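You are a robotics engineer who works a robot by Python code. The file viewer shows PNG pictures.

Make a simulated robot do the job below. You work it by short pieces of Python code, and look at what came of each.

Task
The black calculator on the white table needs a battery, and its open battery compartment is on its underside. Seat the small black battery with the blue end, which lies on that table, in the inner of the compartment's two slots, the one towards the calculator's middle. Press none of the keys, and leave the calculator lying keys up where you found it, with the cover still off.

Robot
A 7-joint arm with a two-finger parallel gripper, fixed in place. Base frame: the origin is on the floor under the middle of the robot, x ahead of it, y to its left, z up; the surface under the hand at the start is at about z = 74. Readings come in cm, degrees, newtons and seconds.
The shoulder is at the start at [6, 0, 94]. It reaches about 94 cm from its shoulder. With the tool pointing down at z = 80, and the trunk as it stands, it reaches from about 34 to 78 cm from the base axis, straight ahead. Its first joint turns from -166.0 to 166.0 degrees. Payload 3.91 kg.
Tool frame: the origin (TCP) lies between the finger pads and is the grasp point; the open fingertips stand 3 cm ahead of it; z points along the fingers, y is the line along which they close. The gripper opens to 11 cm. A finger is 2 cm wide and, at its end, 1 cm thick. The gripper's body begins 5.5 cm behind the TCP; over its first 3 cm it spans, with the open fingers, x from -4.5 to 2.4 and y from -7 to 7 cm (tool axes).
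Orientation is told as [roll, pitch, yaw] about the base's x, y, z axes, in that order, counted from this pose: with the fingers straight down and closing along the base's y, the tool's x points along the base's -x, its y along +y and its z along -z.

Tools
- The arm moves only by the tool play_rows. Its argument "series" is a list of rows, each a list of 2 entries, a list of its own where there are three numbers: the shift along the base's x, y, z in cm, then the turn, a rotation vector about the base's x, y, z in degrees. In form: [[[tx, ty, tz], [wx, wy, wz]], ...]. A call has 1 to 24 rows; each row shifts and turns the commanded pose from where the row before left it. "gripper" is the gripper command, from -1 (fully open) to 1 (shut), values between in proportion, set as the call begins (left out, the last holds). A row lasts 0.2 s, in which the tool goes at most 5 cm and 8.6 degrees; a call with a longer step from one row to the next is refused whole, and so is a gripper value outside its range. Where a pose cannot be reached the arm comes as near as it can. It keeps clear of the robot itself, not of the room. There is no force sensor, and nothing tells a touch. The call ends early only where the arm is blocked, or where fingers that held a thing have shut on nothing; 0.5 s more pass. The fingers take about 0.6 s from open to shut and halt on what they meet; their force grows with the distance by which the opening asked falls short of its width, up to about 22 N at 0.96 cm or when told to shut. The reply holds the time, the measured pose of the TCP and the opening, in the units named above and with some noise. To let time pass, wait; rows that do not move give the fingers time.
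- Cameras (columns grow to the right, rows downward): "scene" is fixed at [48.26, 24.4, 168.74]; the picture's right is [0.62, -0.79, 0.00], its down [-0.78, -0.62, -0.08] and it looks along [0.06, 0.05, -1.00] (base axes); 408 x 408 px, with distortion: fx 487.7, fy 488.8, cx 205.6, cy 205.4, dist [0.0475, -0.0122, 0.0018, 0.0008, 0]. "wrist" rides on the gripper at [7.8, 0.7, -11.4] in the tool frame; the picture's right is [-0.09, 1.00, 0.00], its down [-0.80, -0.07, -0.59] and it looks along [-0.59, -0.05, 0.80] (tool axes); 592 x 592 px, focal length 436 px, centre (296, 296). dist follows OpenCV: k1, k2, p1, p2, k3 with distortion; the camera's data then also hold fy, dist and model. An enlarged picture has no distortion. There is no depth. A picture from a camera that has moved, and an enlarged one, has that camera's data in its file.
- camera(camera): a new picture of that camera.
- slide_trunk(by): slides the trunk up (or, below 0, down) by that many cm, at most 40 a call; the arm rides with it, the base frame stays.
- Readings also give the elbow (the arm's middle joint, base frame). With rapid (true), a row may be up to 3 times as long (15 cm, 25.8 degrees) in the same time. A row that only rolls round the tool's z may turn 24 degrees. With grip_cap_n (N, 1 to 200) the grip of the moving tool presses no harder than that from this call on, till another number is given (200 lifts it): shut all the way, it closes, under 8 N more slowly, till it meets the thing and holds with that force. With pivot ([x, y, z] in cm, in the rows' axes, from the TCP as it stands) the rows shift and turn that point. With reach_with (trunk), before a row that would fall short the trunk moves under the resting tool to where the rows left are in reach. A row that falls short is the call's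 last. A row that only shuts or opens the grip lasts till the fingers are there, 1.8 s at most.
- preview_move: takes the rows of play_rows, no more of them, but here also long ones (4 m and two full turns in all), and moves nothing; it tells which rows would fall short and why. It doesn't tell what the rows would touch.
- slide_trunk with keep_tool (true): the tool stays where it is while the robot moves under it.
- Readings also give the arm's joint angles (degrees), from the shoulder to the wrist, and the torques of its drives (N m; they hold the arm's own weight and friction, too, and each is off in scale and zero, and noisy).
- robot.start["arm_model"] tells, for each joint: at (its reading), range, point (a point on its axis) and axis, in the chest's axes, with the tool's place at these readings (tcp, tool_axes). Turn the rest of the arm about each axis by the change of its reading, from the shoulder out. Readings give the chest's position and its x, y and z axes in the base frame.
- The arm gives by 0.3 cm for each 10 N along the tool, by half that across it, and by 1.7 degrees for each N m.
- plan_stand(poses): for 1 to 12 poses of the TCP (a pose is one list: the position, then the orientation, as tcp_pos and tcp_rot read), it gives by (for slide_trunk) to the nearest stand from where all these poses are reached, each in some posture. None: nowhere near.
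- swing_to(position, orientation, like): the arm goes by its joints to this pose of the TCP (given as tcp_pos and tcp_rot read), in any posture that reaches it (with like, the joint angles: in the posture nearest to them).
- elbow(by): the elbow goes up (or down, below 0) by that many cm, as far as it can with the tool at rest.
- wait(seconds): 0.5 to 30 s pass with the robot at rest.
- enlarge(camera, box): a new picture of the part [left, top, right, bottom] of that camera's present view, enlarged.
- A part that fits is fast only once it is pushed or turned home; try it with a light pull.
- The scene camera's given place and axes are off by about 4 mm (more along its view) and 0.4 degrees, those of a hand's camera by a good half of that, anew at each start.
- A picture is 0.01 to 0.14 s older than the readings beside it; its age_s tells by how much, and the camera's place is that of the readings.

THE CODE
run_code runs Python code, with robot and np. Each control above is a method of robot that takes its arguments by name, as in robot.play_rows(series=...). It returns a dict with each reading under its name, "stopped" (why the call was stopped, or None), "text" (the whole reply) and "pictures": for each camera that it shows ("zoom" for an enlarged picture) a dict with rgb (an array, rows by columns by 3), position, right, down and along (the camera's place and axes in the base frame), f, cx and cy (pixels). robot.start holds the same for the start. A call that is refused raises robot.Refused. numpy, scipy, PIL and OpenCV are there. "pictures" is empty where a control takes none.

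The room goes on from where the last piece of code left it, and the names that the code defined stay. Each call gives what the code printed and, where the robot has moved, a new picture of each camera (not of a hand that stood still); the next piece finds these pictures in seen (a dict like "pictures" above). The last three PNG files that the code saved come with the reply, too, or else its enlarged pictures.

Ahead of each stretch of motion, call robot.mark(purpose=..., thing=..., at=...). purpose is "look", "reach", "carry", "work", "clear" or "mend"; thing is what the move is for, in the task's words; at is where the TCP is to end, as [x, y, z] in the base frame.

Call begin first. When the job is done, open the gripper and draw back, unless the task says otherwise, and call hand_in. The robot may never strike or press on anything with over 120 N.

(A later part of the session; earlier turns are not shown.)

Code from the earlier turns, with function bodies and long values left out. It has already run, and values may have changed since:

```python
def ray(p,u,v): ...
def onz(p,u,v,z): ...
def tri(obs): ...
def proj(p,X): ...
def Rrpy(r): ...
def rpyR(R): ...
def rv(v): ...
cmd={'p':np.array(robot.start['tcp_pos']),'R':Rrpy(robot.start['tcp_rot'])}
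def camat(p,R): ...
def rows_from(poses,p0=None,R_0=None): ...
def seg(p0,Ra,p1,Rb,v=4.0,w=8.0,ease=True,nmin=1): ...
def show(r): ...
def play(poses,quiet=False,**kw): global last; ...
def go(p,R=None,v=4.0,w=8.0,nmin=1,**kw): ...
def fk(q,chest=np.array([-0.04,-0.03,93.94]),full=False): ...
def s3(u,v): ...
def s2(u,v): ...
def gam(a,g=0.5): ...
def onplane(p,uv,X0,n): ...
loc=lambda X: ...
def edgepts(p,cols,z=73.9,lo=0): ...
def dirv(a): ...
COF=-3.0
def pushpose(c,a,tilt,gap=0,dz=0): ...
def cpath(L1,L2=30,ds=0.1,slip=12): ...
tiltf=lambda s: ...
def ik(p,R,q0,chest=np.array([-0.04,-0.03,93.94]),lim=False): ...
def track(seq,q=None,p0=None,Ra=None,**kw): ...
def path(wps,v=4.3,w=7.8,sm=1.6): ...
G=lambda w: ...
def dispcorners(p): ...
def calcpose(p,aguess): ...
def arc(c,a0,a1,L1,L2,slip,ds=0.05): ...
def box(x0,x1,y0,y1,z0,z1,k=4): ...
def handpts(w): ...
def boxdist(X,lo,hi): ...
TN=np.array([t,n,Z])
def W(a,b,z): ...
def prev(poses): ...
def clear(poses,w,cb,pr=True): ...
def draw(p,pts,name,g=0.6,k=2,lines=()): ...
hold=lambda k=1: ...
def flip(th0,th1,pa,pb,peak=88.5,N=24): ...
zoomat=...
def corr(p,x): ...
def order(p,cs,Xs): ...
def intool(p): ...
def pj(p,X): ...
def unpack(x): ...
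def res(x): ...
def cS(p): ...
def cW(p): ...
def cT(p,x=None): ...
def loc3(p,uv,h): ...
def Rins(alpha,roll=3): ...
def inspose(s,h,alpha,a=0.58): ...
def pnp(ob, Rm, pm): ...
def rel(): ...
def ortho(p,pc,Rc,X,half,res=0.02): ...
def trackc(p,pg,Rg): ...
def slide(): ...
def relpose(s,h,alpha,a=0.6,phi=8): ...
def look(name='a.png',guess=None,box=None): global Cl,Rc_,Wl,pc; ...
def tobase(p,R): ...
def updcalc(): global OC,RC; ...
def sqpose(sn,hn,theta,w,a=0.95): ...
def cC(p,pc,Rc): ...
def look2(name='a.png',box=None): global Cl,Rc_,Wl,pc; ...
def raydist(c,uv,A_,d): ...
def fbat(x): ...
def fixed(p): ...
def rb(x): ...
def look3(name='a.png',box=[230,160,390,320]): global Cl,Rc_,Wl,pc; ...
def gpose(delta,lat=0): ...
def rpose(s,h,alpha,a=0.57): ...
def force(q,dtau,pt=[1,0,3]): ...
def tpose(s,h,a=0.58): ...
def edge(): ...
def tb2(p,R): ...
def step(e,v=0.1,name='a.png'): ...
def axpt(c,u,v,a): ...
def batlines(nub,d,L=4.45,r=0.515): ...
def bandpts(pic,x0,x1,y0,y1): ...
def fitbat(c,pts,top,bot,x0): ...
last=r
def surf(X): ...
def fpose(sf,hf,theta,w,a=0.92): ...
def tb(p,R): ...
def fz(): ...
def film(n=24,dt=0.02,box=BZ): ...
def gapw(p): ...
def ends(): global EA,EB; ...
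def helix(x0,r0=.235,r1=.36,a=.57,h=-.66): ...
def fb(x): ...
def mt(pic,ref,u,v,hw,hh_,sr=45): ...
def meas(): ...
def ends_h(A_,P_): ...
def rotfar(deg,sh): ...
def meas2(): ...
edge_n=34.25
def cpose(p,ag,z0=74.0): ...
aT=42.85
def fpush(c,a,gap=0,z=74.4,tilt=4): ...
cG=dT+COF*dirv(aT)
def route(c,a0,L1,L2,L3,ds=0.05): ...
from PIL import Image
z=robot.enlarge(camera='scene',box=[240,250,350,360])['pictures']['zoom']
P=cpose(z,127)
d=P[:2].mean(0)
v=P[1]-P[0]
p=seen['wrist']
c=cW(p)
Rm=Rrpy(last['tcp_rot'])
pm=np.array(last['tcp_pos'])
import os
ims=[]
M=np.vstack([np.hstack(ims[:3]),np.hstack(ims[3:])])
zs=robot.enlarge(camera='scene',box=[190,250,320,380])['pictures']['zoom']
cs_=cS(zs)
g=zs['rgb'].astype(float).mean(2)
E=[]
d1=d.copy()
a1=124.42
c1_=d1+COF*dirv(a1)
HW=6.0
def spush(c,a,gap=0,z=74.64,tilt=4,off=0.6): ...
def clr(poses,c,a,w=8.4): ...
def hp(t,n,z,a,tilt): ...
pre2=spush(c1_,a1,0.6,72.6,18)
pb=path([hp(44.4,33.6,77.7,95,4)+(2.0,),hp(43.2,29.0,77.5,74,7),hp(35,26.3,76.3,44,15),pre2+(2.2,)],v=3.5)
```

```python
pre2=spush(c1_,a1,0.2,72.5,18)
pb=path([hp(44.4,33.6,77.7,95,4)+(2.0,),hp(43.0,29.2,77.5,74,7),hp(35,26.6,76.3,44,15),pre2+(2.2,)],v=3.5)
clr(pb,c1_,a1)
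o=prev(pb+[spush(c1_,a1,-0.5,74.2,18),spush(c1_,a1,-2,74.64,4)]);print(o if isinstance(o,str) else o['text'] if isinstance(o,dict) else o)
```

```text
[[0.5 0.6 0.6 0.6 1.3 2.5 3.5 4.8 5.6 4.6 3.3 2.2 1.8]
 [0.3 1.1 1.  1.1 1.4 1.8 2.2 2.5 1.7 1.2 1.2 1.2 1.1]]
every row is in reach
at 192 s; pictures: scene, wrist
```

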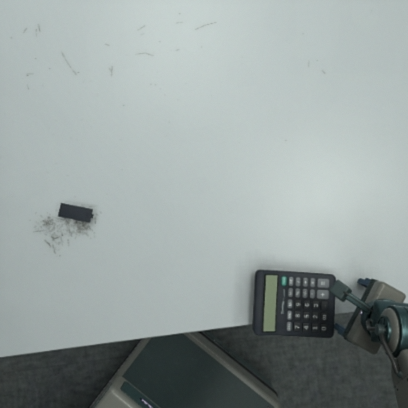

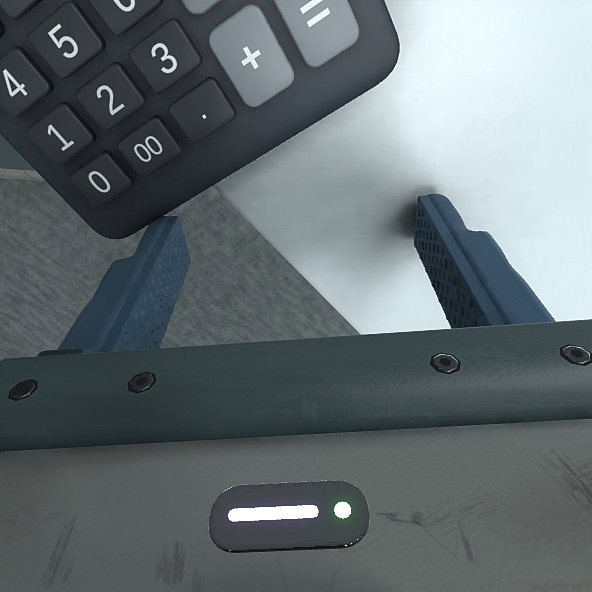

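```python
pb=path([hp(44.5,33.6,77.95,95,4)+(2.0,),hp(43.2,29.2,77.7,74,7),hp(35,26.5,76.3,44,15),pre2+(2.2,)],v=3.5)
robot.mark(purpose='mend',thing='calculator',at=[float(x) for x in pre2[0]])
r=play(pb)
Wq=robot.enlarge(camera='wrist',box=[60,60,300,300])['pictures']['zoom']
Wq2=robot.enlarge(camera='wrist',box=[300,40,540,280])['pictures']['zoom']
```

```text
t 195.0 pos [41.33, 0.63, 74.93] rot [0.1, 17.6, -145.6] w 8.43 stop None
  q [31.4, 25.8, 28.3, 143.1, 141.3, -0.6, -2.7] tau [0.24, -12.91, 2.55, -3.64, -0.04, 0.24, -0.02]  cmd-meas [ 0.25 -0.11  0.11]
at 195 s; pictures: scene, wrist, 644_zoom.png, 645_zoom.png
```

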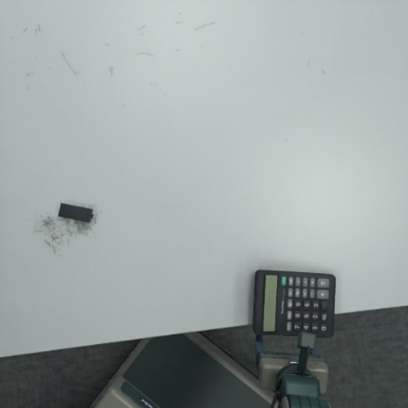

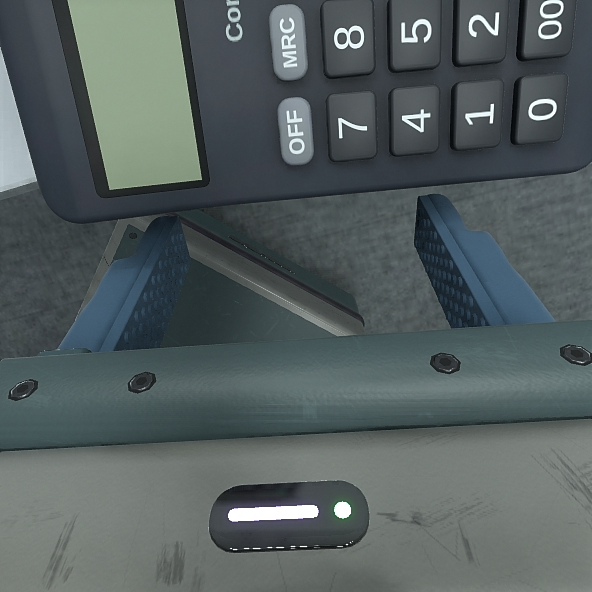

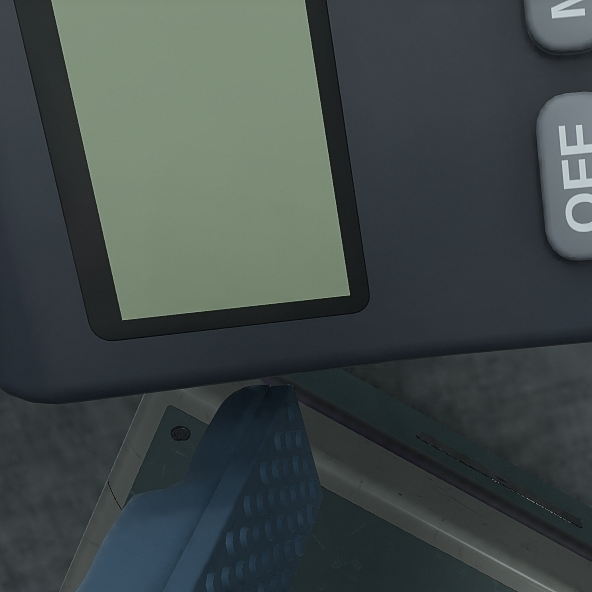

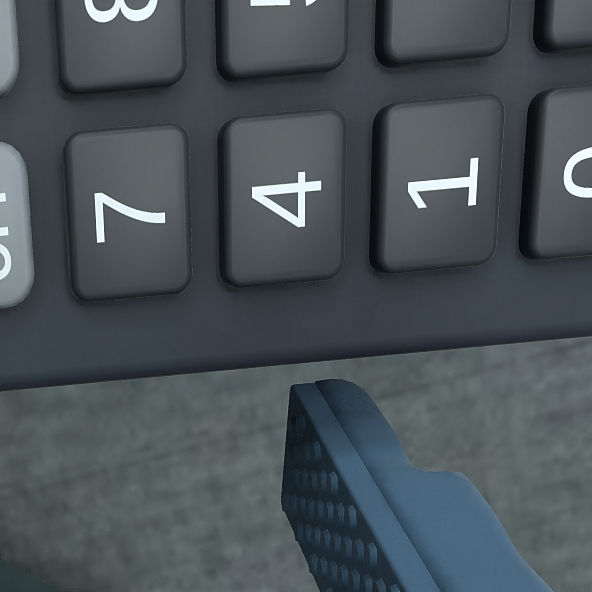

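```python
Rm=Rrpy(last['tcp_rot']);pm=np.array(last['tcp_pos'])
B1=np.array([dirv(a1),dirv(a1+90),[0,0,1.]]);o1=np.array([c1_[0],c1_[1],0])
for nm,pic_,u,z_ in [('wallL',Wq,(268,376),76.5),('tipL',Wq,(280,385),72.4),('wallR',Wq2,(310,361),75.15),('tipR',Wq2,(305,383),72.4),('key4',Wq2,(285,281),75.5)]:
    print(nm,(B1@(onz(cW(pic_),*u,z_)-o1)).round(2))
for sy in (-4.2,4.2):
    for zz_ in (3,1.3):
        print(sy,zz_,(B1@(pm+Rm@np.array([1,sy,zz_])-o1)).round(2))
print((B1@(cW(Wq)['position']-o1)).round(2))
Wr=seen['wrist'];Sr=robot.enlarge(camera='scene',box=[240,250,350,360])['pictures']['zoom']
P=cpose(Sr,124);print((P@TN.T).round(2))
```

```text
wallL [ 3.86  5.74 76.5 ]
tipL [ 5.06  6.34 72.4 ]
wallR [-3.32  5.75 75.15]
tipR [-3.95  6.33 72.4 ]
key4 [-2.95  4.82 75.5 ]
-4.2 3 [ 5.02  6.36 72.37]
-4.2 1.3 [ 5.03  6.87 73.99]
4.2 3 [-3.38  6.36 72.38]
4.2 1.3 [-3.37  6.88 74.  ]
[-0.01  4.43 88.24]
[[27.43 32.99 76.2 ]
 [29.36 42.97 76.2 ]
 [25.25 33.36 77.04]
 [27.18 43.4  77.04]]
at 195 s; pictures: 647_zoom.png
```

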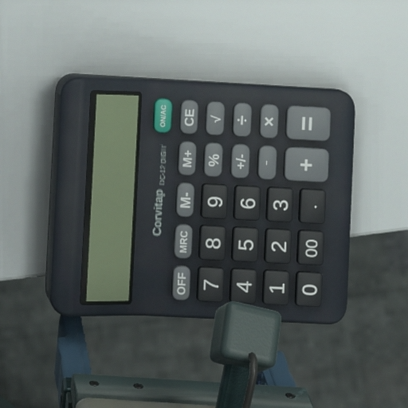

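```python
q1=spush(c1_,a1,0.2-0.95,72.5,18);q2=spush(c1_,a1,0.2-0.95,73.85,18)
robot.mark(purpose='mend',thing='calculator',at=[float(x) for x in q2[0]])
pc=path([q1+(0.45,),q2+(0.3,)],sm=1.0);print(len(pc))
r=play(pc)
Sr2=robot.enlarge(camera='scene',box=[240,250,350,360])['pictures']['zoom']
P=cpose(Sr2,124);print((P@TN.T).round(2))
Wr2=robot.camera(camera='wrist')['pictures']['wrist']
```

```text
8
t 196.9 pos [42.25, 1.18, 76.23] rot [0.1, 17.6, -145.5] w 8.43 stop None
  q [35.9, 25.0, 34.8, 141.7, 142.2, -4.5, -2.5] tau [-0.18, -12.43, 2.95, -3.88, 0.0, 0.28, -0.01]  cmd-meas [ 0.11 -0.12  0.16]
[[27.47 33.34 76.2 ]
 [29.39 43.32 76.2 ]
 [25.29 33.72 77.04]
 [27.19 43.75 77.04]]
at 197 s; pictures: scene, wrist, 649_zoom.png
```

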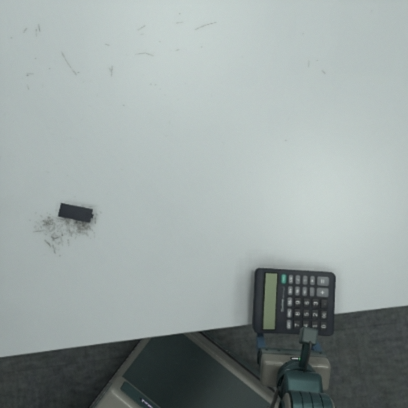

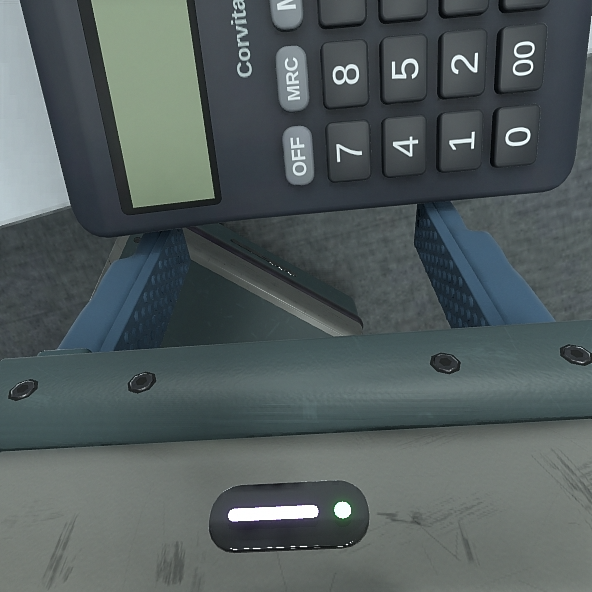

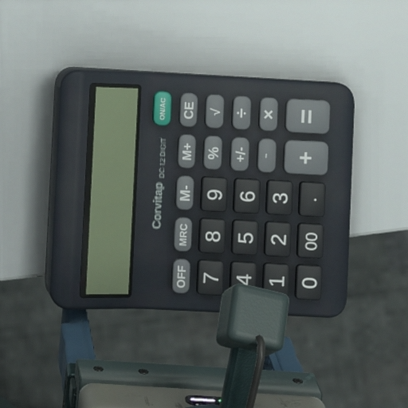

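```python
d2=P[:2].mean(0);a2=124.55;c2_=d2+COF*dirv(a2)
SG=-0.31
def sroute(c,a0,L1,phi,Rr,ds=0.05):
    c=c.copy();out=[(0,c.copy(),a0)];L2=np.radians(phi)*Rr;N=int(round((L1+L2)/ds));ds=(L1+L2)/N
    for i in range(1,N+1):
        s=i*ds;a=a0-phi*np.clip((s-ds/2-L1)/L2,0,1);c=c+dirv(a-90)*ds;out.append((s,c.copy(),a))
    return out
SR=sroute(c2_,a2,3.5,28,20)
w0=spush(c2_,a2,SG-0.1,74.72,7);w1=spush(SR[20][1],a2,SG,74.64,4);w2=spush(SR[70][1],SR[70][2],SG,74.64,4)
pd=path([w0+(0.4,),w1+(0.6,),w2+(0.8,)],w=5,sm=1.2);print(len(pd))
for p_,R_ in pd: print((TN@(p_+R_@np.array([1,-5.2,3]))).round(2),(TN@(p_+R_@np.array([-1,-5.2,3]))).round(2))
robot.mark(purpose='work',thing='calculator',at=[float(x) for x in w2[0]])
r=play(pd)
Sr2=robot.enlarge(camera='scene',box=[240,230,350,340])['pictures']['zoom']
P=cpose(Sr2,124);print((P@TN.T).round(2));v=P[3]-P[2];print(np.degrees(np.arctan2(v[1],v[0]))+90,(TN@(P[:2].mean(0)+COF*dirv(a2))).round(2),(TN@SR[70][1]).round(2))
```

```text
10
[24.67 33.34 73.94] [24.3  31.46 73.36]
[24.66 33.35 74.17] [24.29 31.45 73.7 ]
[24.64 33.36 74.43] [24.27 31.43 74.06]
[24.64 33.42 74.65] [24.27 31.47 74.39]
[24.71 33.78 74.68] [24.33 31.82 74.49]
[24.8  34.28 74.65] [24.43 32.32 74.5 ]
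[24.94 34.98 74.64] [24.56 33.02 74.5 ]
[25.08 35.72 74.64] [24.7  33.76 74.5 ]
[25.22 36.44 74.64] [24.84 34.48 74.5 ]
[25.27 36.72 74.64] [24.89 34.76 74.5 ]
t 199.4 pos [45.67, 3.56, 77.41] rot [0.0, 4.0, -145.5] w 8.43 stop None
  q [28.7, 29.3, 38.3, 128.4, 145.5, -28.6, 1.5] tau [-0.46, -14.32, 3.4, -4.87, -0.07, 0.1, -0.02]  cmd-meas [ 0.06 -0.13  0.15]
[[28.05 36.86 76.2 ]
 [30.02 46.88 76.2 ]
 [25.91 37.26 77.04]
 [27.83 47.29 77.04]]
124.5665867057809 [31.99 41.31 76.2 ] [32.04 41.21 76.2 ]
at 199 s; pictures: scene, wrist, 653_zoom.png
```

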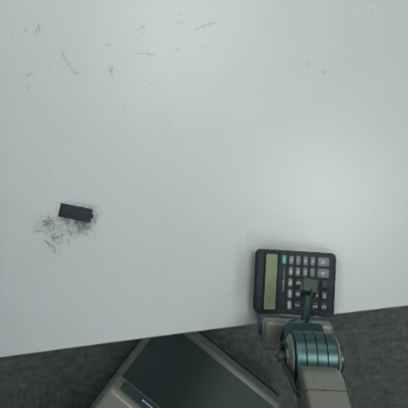

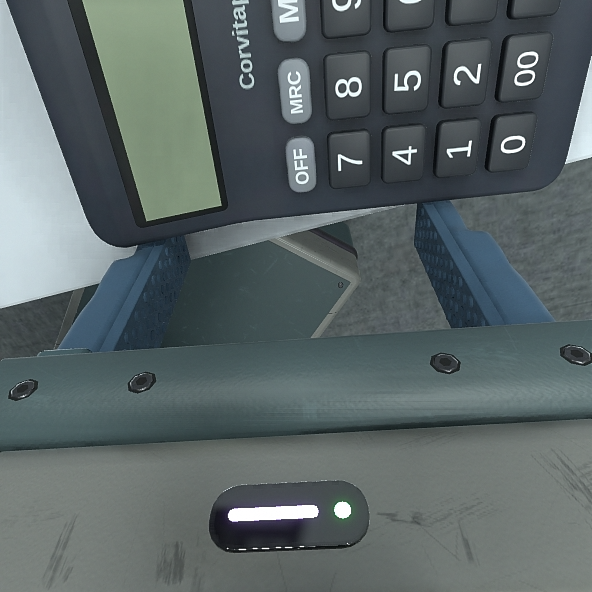

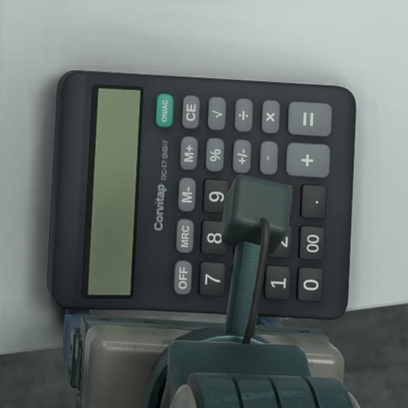

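```python
idx=np.round(np.linspace(70,len(SR)-1,11)).astype(int)[1:]
wp=[spush(SR[i][1],SR[i][2],SG,74.64,4) for i in idx]
pe=path(wp,v=1.4);print(len(pe),prev(pe))
robot.mark(purpose='work',thing='calculator',at=[float(x) for x in wp[-1][0]])
r=play(pe)
def meas(cg,ag):
    s_=robot.camera(camera='scene')['pictures']['scene'];z_=zoomat(s_,cg,58,'scene')
    P=cpose(z_,ag);v=P[3]-P[2]+P[1]-P[0];a=np.degrees(np.arctan2(v[1],v[0]))+90
    return P[:2].mean(0)+COF*dirv(a),a,P
c3_,a3,P=meas(SR[-1][1],SR[-1][2]);print((TN@c3_).round(2),a3,(TN@SR[-1][1]).round(2),SR[-1][2]);print((P@TN.T).round(2))
```

```text
10 every row is in reach
t 201.7 pos [53.71, 10.01, 77.44] rot [-0.1, 3.6, -173.4] w 8.43 stop None
  q [13.9, 37.2, 33.1, 111.0, 146.9, -37.5, 33.0] tau [-0.89, -17.68, 3.77, -6.23, -0.21, 0.02, 0.04]  cmd-meas [0.17 0.03 0.12]
[36.1  50.33 76.2 ] 96.595606180699 [36.1  49.99 76.2 ] 96.62174860644299
[[30.72 48.45 76.2 ]
 [36.8  55.97 76.2 ]
 [28.88 49.67 77.04]
 [35.05 57.38 77.04]]
at 202 s; pictures: scene, wrist, 658_zoom.png
```

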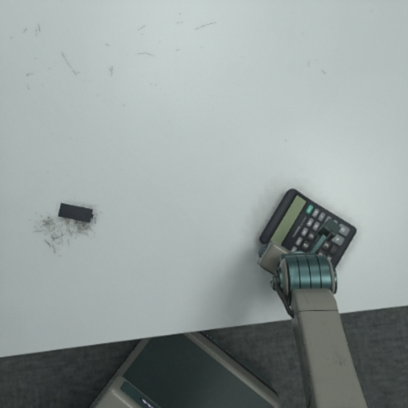

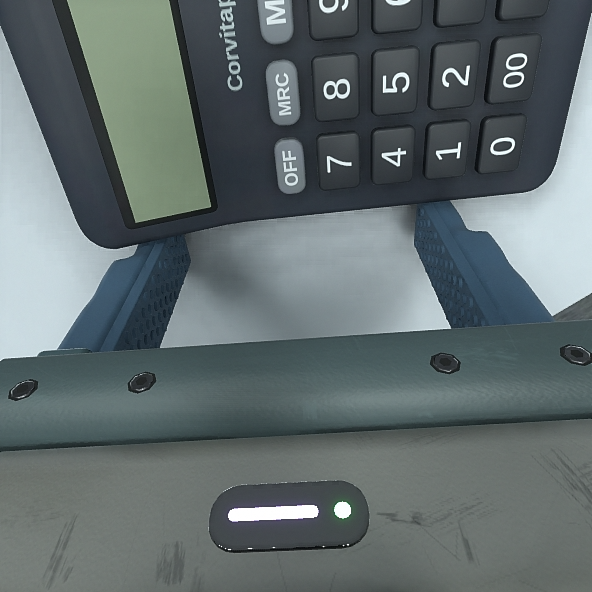

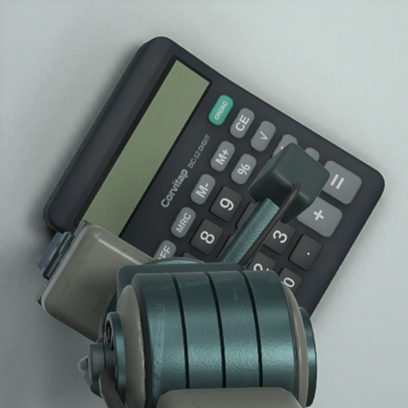

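```python
v=P[3]-P[1];a3=96.6
d3=P[1]+dirv(a3+90)*5.1;c3_=d3+COF*dirv(a3);print((TN@c3_).round(2),(TN@cG).round(2))
from scipy.optimize import least_squares
so=least_squares(lambda x:(route(c3_,a3,0.8,x[0],x[1],ds=0.02)[-1][1]-cG)[:2],[19,5],diff_step=1e-2);print(so.x,so.fun,so.x[0]/np.radians(a3-aT))
RT2=route(c3_,a3,0.8,*so.x)
def bp(x,y,z,yaw,c=c3_,a=a3):
    X=c+dirv(a)*x+dirv(a+90)*y;return np.array([X[0],X[1],z]),Rrpy([0,4,a+yaw-180])
pre3=fpush(c3_,a3,0.9,74.6)
pf=path([bp(-0.4,8.5,77.9,-86)+(1.8,),bp(-6.6,9.1,78.1,-68),bp(-9.3,7.0,78.1,-45),bp(-11.5,4.3,78.1,-22),bp(-10.9,0.7,77.8,-3),pre3+(1.2,)],v=3.5,sm=1.5)
print(len(pf));clr(pf,c3_,a3)
wp=[fpush(RT2[i][1],RT2[i][2],z=74.5) for i in np.round(np.linspace(0,len(RT2)-1,7)).astype(int)]
print(prev(pf+wp))
```

```text
[35.94 50.11 76.2 ] [27.84 72.19 76.2 ]
[19.34  4.6 ] [ 0. -0.] 20.620393207329567
15
[[0.6 0.8 0.9 1.  1.  1.  1.  1.  1.  1.  1.  0.9 0.8 0.7 0.6]
 [0.  0.6 0.5 0.9 2.  2.5 2.9 3.  2.6 2.1 1.5 0.9 1.  1.  0.9]]
every row is in reach
at 202 s; pictures: scene, wrist
```

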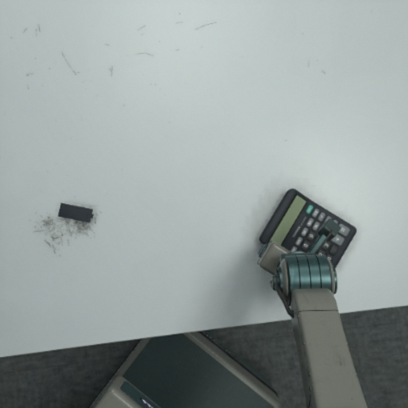

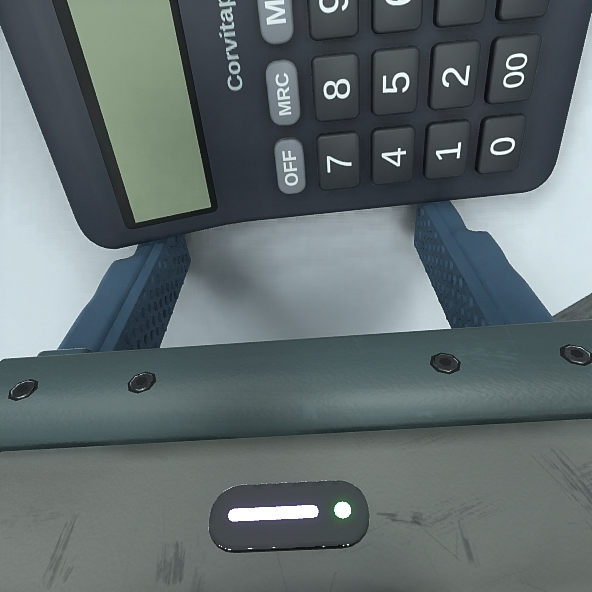

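```python
pf=path([bp(-0.4,8.8,77.9,-86)+(1.8,),bp(-6.6,9.5,78.1,-68),bp(-9.0,6.8,78.1,-45),bp(-11.8,4.3,78.1,-22),bp(-11.1,0.7,77.8,-3),pre3+(1.2,)],v=3.5,sm=1.5)
clr(pf,c3_,a3)
robot.mark(purpose='reach',thing='calculator',at=[float(x) for x in pre3[0]])
r=play(pf)
c4_,a4,P=meas(c3_,a3);print((TN@c4_).round(2),a4,(TN@c3_).round(2));print((P@TN.T).round(2))
```

```text
[[0.6 0.8 0.9 1.  1.  1.  1.  1.  1.  1.  1.  0.9 0.8 0.6 0.6]
 [0.  0.9 0.9 1.1 2.  2.4 2.7 2.8 2.4 2.1 1.6 1.2 1.2 1.  0.9]]
t 205.2 pos [61.89, 0.18, 77.57] rot [-0.3, 4.0, -83.6] w 8.43 stop None
  q [36.3, 56.7, 56.0, 91.8, 131.8, -59.5, -63.5] tau [-0.56, -21.03, 7.72, -5.44, 0.02, 0.0, 0.01]  cmd-meas [ 0.08 -0.03  0.09]
[35.97 50.14 76.2 ] 96.62006858086431 [35.94 50.11 76.2 ]
[[30.41 48.02 76.2 ]
 [36.84 56.02 76.2 ]
 [28.66 49.42 77.04]
 [35.09 57.42 77.04]]
at 205 s; pictures: scene, wrist, 664_zoom.png
```

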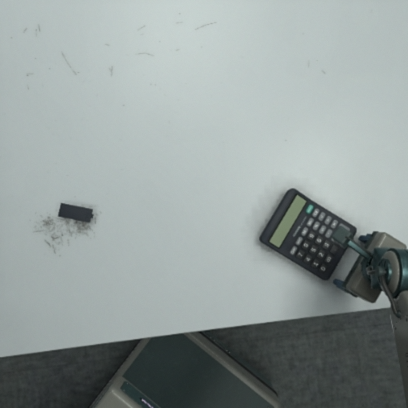

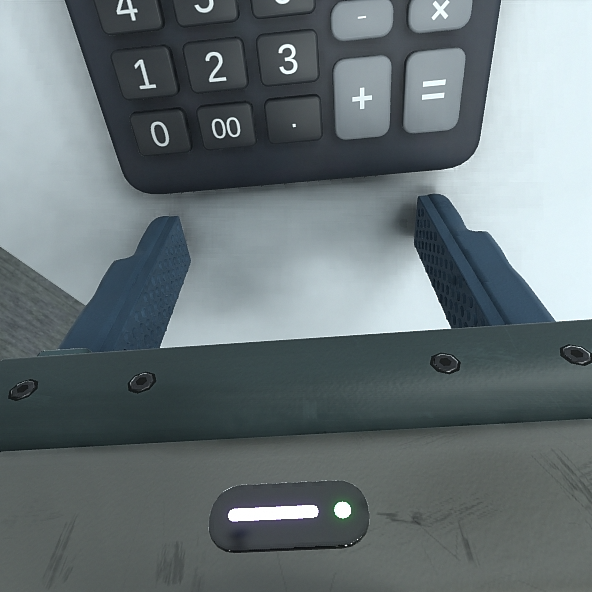

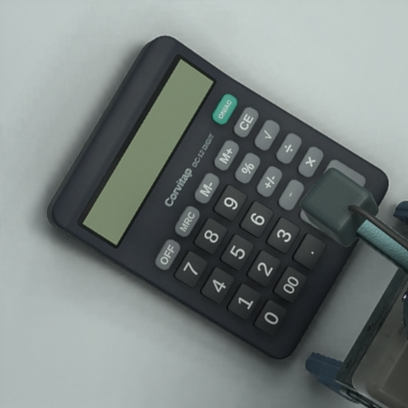

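```python
i1=280
wp=[fpush(c_,a,z=74.5) for s,c_,a in RT2[:i1+1:20]]
robot.mark(purpose='work',thing='calculator',at=[float(x) for x in wp[-1][0]])
pp=path([wp[0]+(0.6,)]+wp[1:],v=1.5);print(len(pp))
r=play(pp)
c5_,a5,P=meas(RT2[i1][1],RT2[i1][2]);print((TN@c5_).round(2),a5,(TN@RT2[i1][1]).round(2),RT2[i1][2]);print((P@TN.T).round(2))
```

```text
14
t 208.3 pos [58.39, 15.69, 77.44] rot [0.2, 3.7, -119.8] w 8.43 stop None
  q [16.2, 49.5, 46.9, 97.3, 137.0, -49.6, -12.2] tau [-0.48, -20.53, 6.29, -5.84, -0.03, 0.14, 0.01]  cmd-meas [0.21 0.06 0.12]
[28.05 61.2  76.2 ] 60.3465531504641 [28.28 61.51 76.2 ] 60.00626323277886
[[22.33 62.77 76.2 ]
 [32.23 65.42 76.2 ]
 [21.76 64.93 77.04]
 [31.67 67.58 77.04]]
at 208 s; pictures: scene, wrist, 668_zoom.png
```

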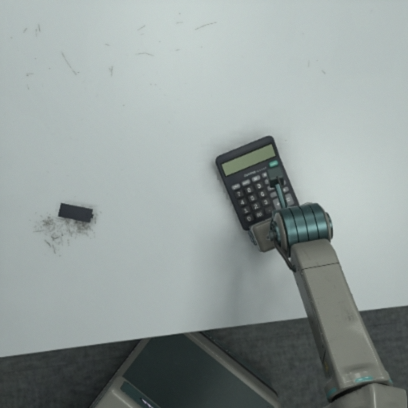

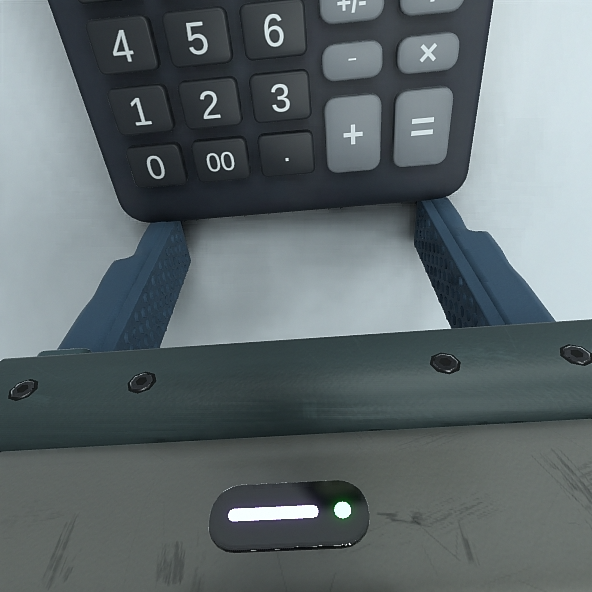

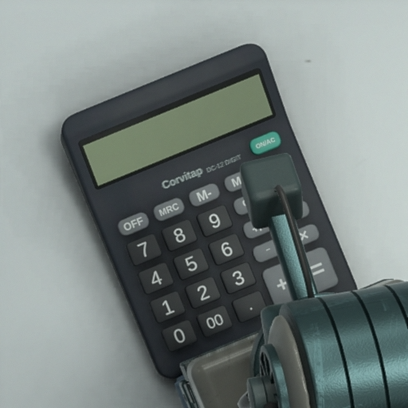

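```python
cc_=RT2[i1][1];aa_=RT2[i1][2];L2=np.radians(aa_-aT)*18
e=route(cc_,aa_,0,L2,0)[-1][1];L3=float((cG-e)@dirv(aT))+0.25
RT3=route(cc_,aa_,0,L2,L3);print(L2,L3,(TN@RT3[-1][1]).round(2))
wp=[fpush(RT3[i][1],RT3[i][2],z=74.5) for i in np.round(np.linspace(0,len(RT3)-1,12)).astype(int)[1:]]
wp[-1]=wp[-1]+(0.7,)
pp=path(wp,v=1.4);print(len(pp),prev(pp))
robot.mark(purpose='work',thing='calculator',at=[float(x) for x in wp[-1][0]])
r=play(pp)
c6_,a6,P=meas(cG,aT);print((TN@c6_).round(2),a6,(TN@cG).round(2),aT);print((P@TN.T).round(2))
```

```text
5.389799053515074 5.595676318038973 [27.96 72.44 76.2 ]
12 every row is in reach
t 211.0 pos [63.59, 25.5, 77.52] rot [0.0, 3.7, -137.1] w 8.43 stop None
  q [0.3, 56.9, 42.1, 77.0, 139.7, -57.4, 5.3] tau [-0.34, -24.04, 6.43, -6.41, -0.08, 0.12, -0.03]  cmd-meas [0.25 0.01 0.04]
Traceback (most recent call last):
  File "code152", line 9, in <module>
    c6_,a6,P=meas(cG,aT);print((TN@c6_).round(2),a6,(TN@cG).round(2),aT);print((P@TN.T).round(2))
             ~~~~^^^^^^^
  File "code148", line 8, in meas
    P=cpose(z_,ag);v=P[3]-P[2]+P[1]-P[0];a=np.degrees(np.arctan2(v[1],v[0]))+90
  File "code133", line 5, in cpose
    cs=dispcorners(p);c=cS(p);X=np.array([onz(c,*u_,76.5) for u_ in cs]);vv=dirv(ag);uu=dirv(ag-90)
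  File "code11", line 7, in dispcorners
    assert len(ap)==4,ap
           ^^^^^^^^^^
AssertionError: [[292.  89.]
 [105. 102.]
 [107. 146.]
 [226. 137.]
 [237. 119.]
 [292. 131.]]
at 211 s; pictures: scene, wrist, 673_zoom.png
```

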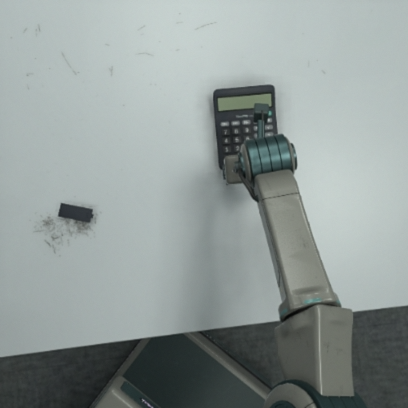

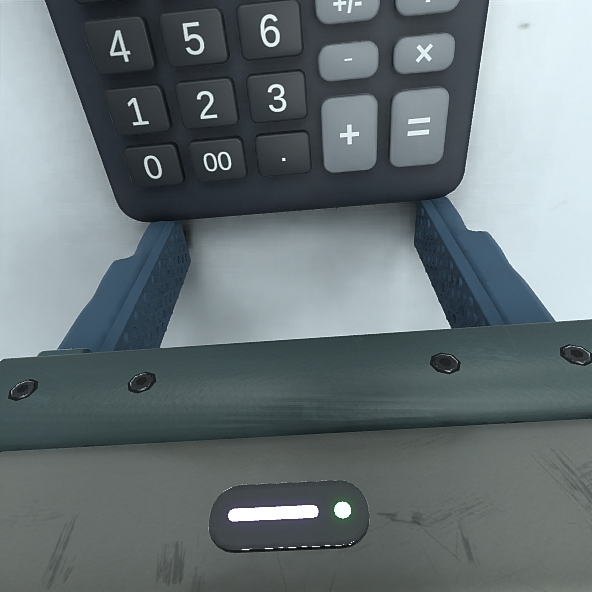

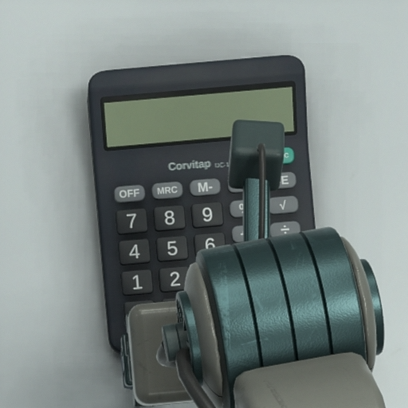

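```python
p0_=cmd['p'].copy();R0_=cmd['R']
e1=p0_-dirv(aT)*2+np.array([0,0,0.4]);e2=p0_-dirv(aT)*15+np.array([0,0,10])
robot.mark(purpose='clear',thing='calculator',at=[float(x) for x in e2])
pp=path([(e1,R0_,1.8),(e2,R0_)],v=4.0);print(prev(pp))
r=play(pp,gripper=-1)
c6_,a6,P=meas(cG,aT);print((TN@c6_).round(2),a6,(TN@cG).round(2),aT, 'off',np.linalg.norm(c6_-cG).round(2))
s_=robot.camera(camera='scene')['pictures']['scene']
Image.fromarray(np.hstack([robot.start['pictures']['scene']['rgb'],s_['rgb']])).resize((1632,816)).save('a.png')
z_=robot.enlarge(camera='scene',box=[190,70,310,190])['pictures']['zoom'];Image.fromarray(z_['rgb']).resize((816,816)).save('b.png')
```

```text
every row is in reach
t 212.9 pos [52.54, 15.35, 87.49] rot [0.0, 3.8, -137.1] w 10.98 stop None
  q [22.6, 33.1, 53.3, 106.4, 148.2, -52.9, 1.7] tau [-0.63, -15.17, 4.92, -7.09, -0.08, -0.09, 0.01]  cmd-meas [ 0.3  -0.04  0.07]
[27.56 72.2  76.2 ] 42.87773899608187 [27.84 72.19 76.2 ] 42.85 off 0.28
at 213 s; pictures: scene, wrist, a.png, b.png
```

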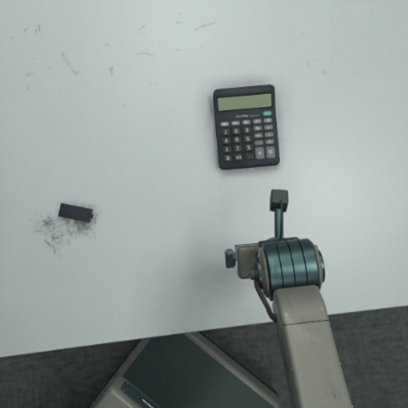

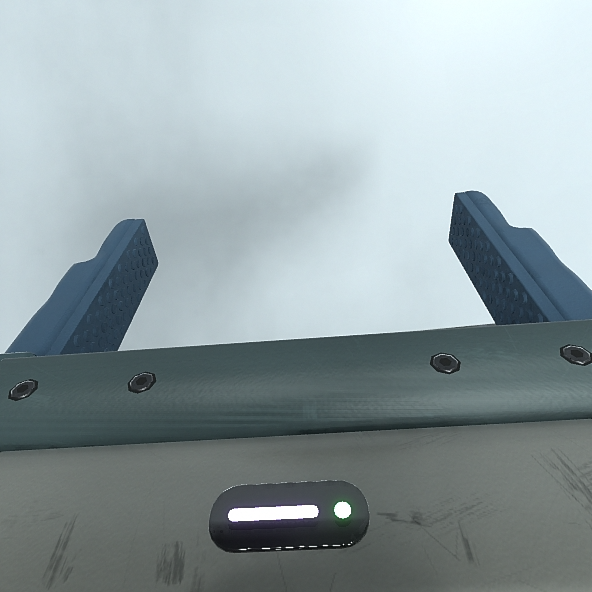

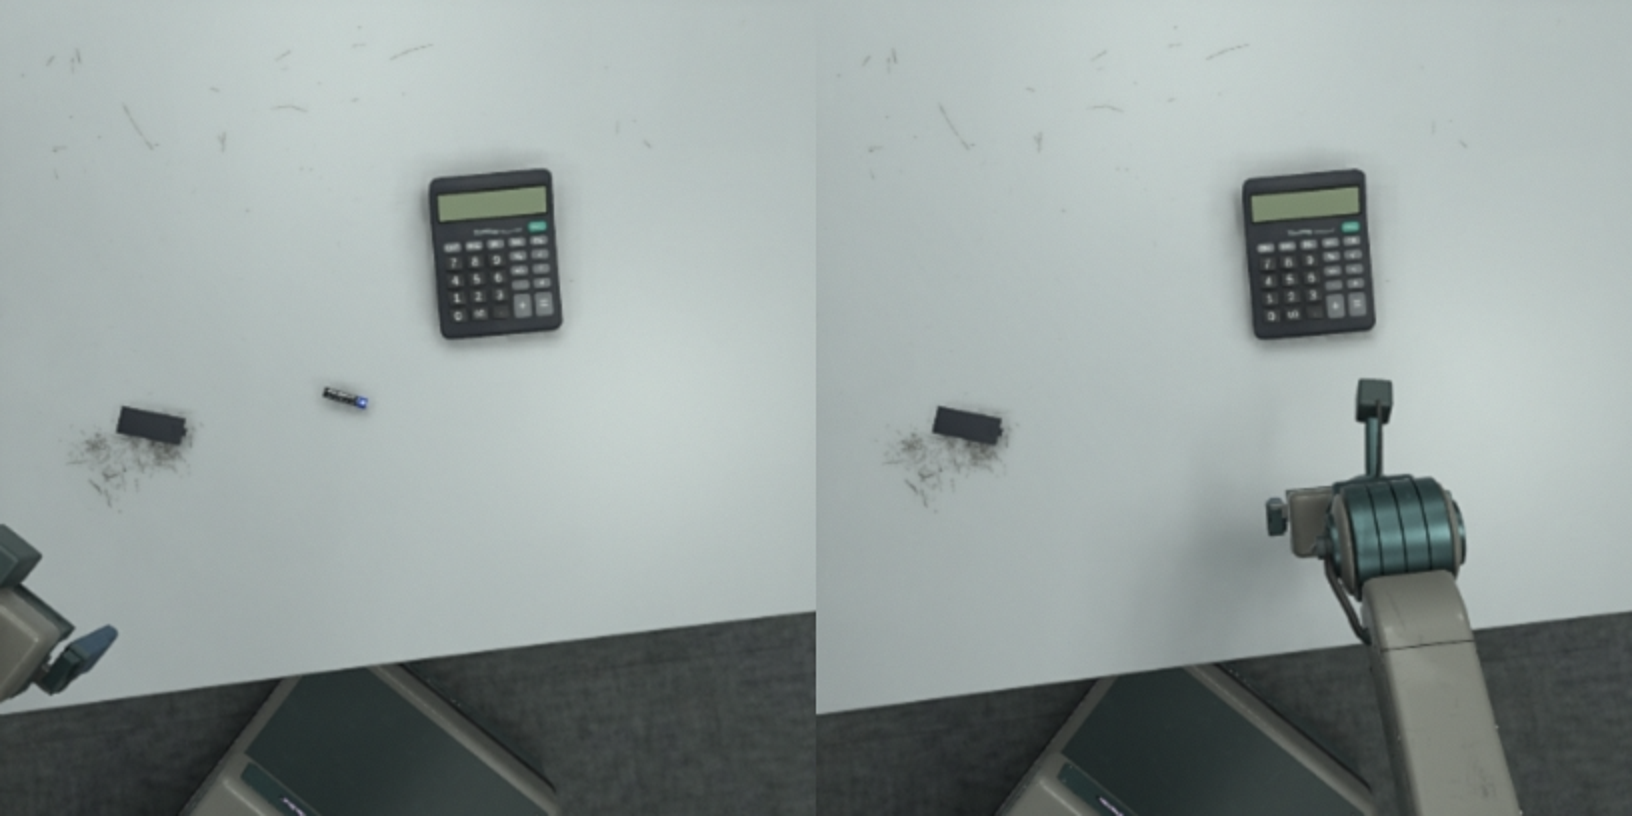

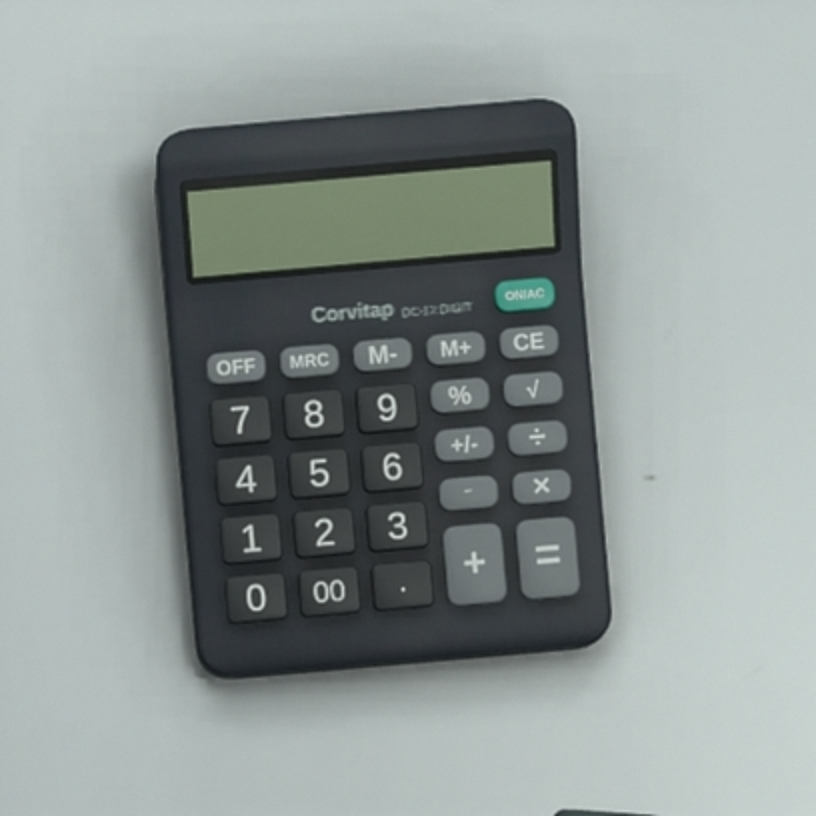

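Request:
hand_in()

```text
Handed in.
```

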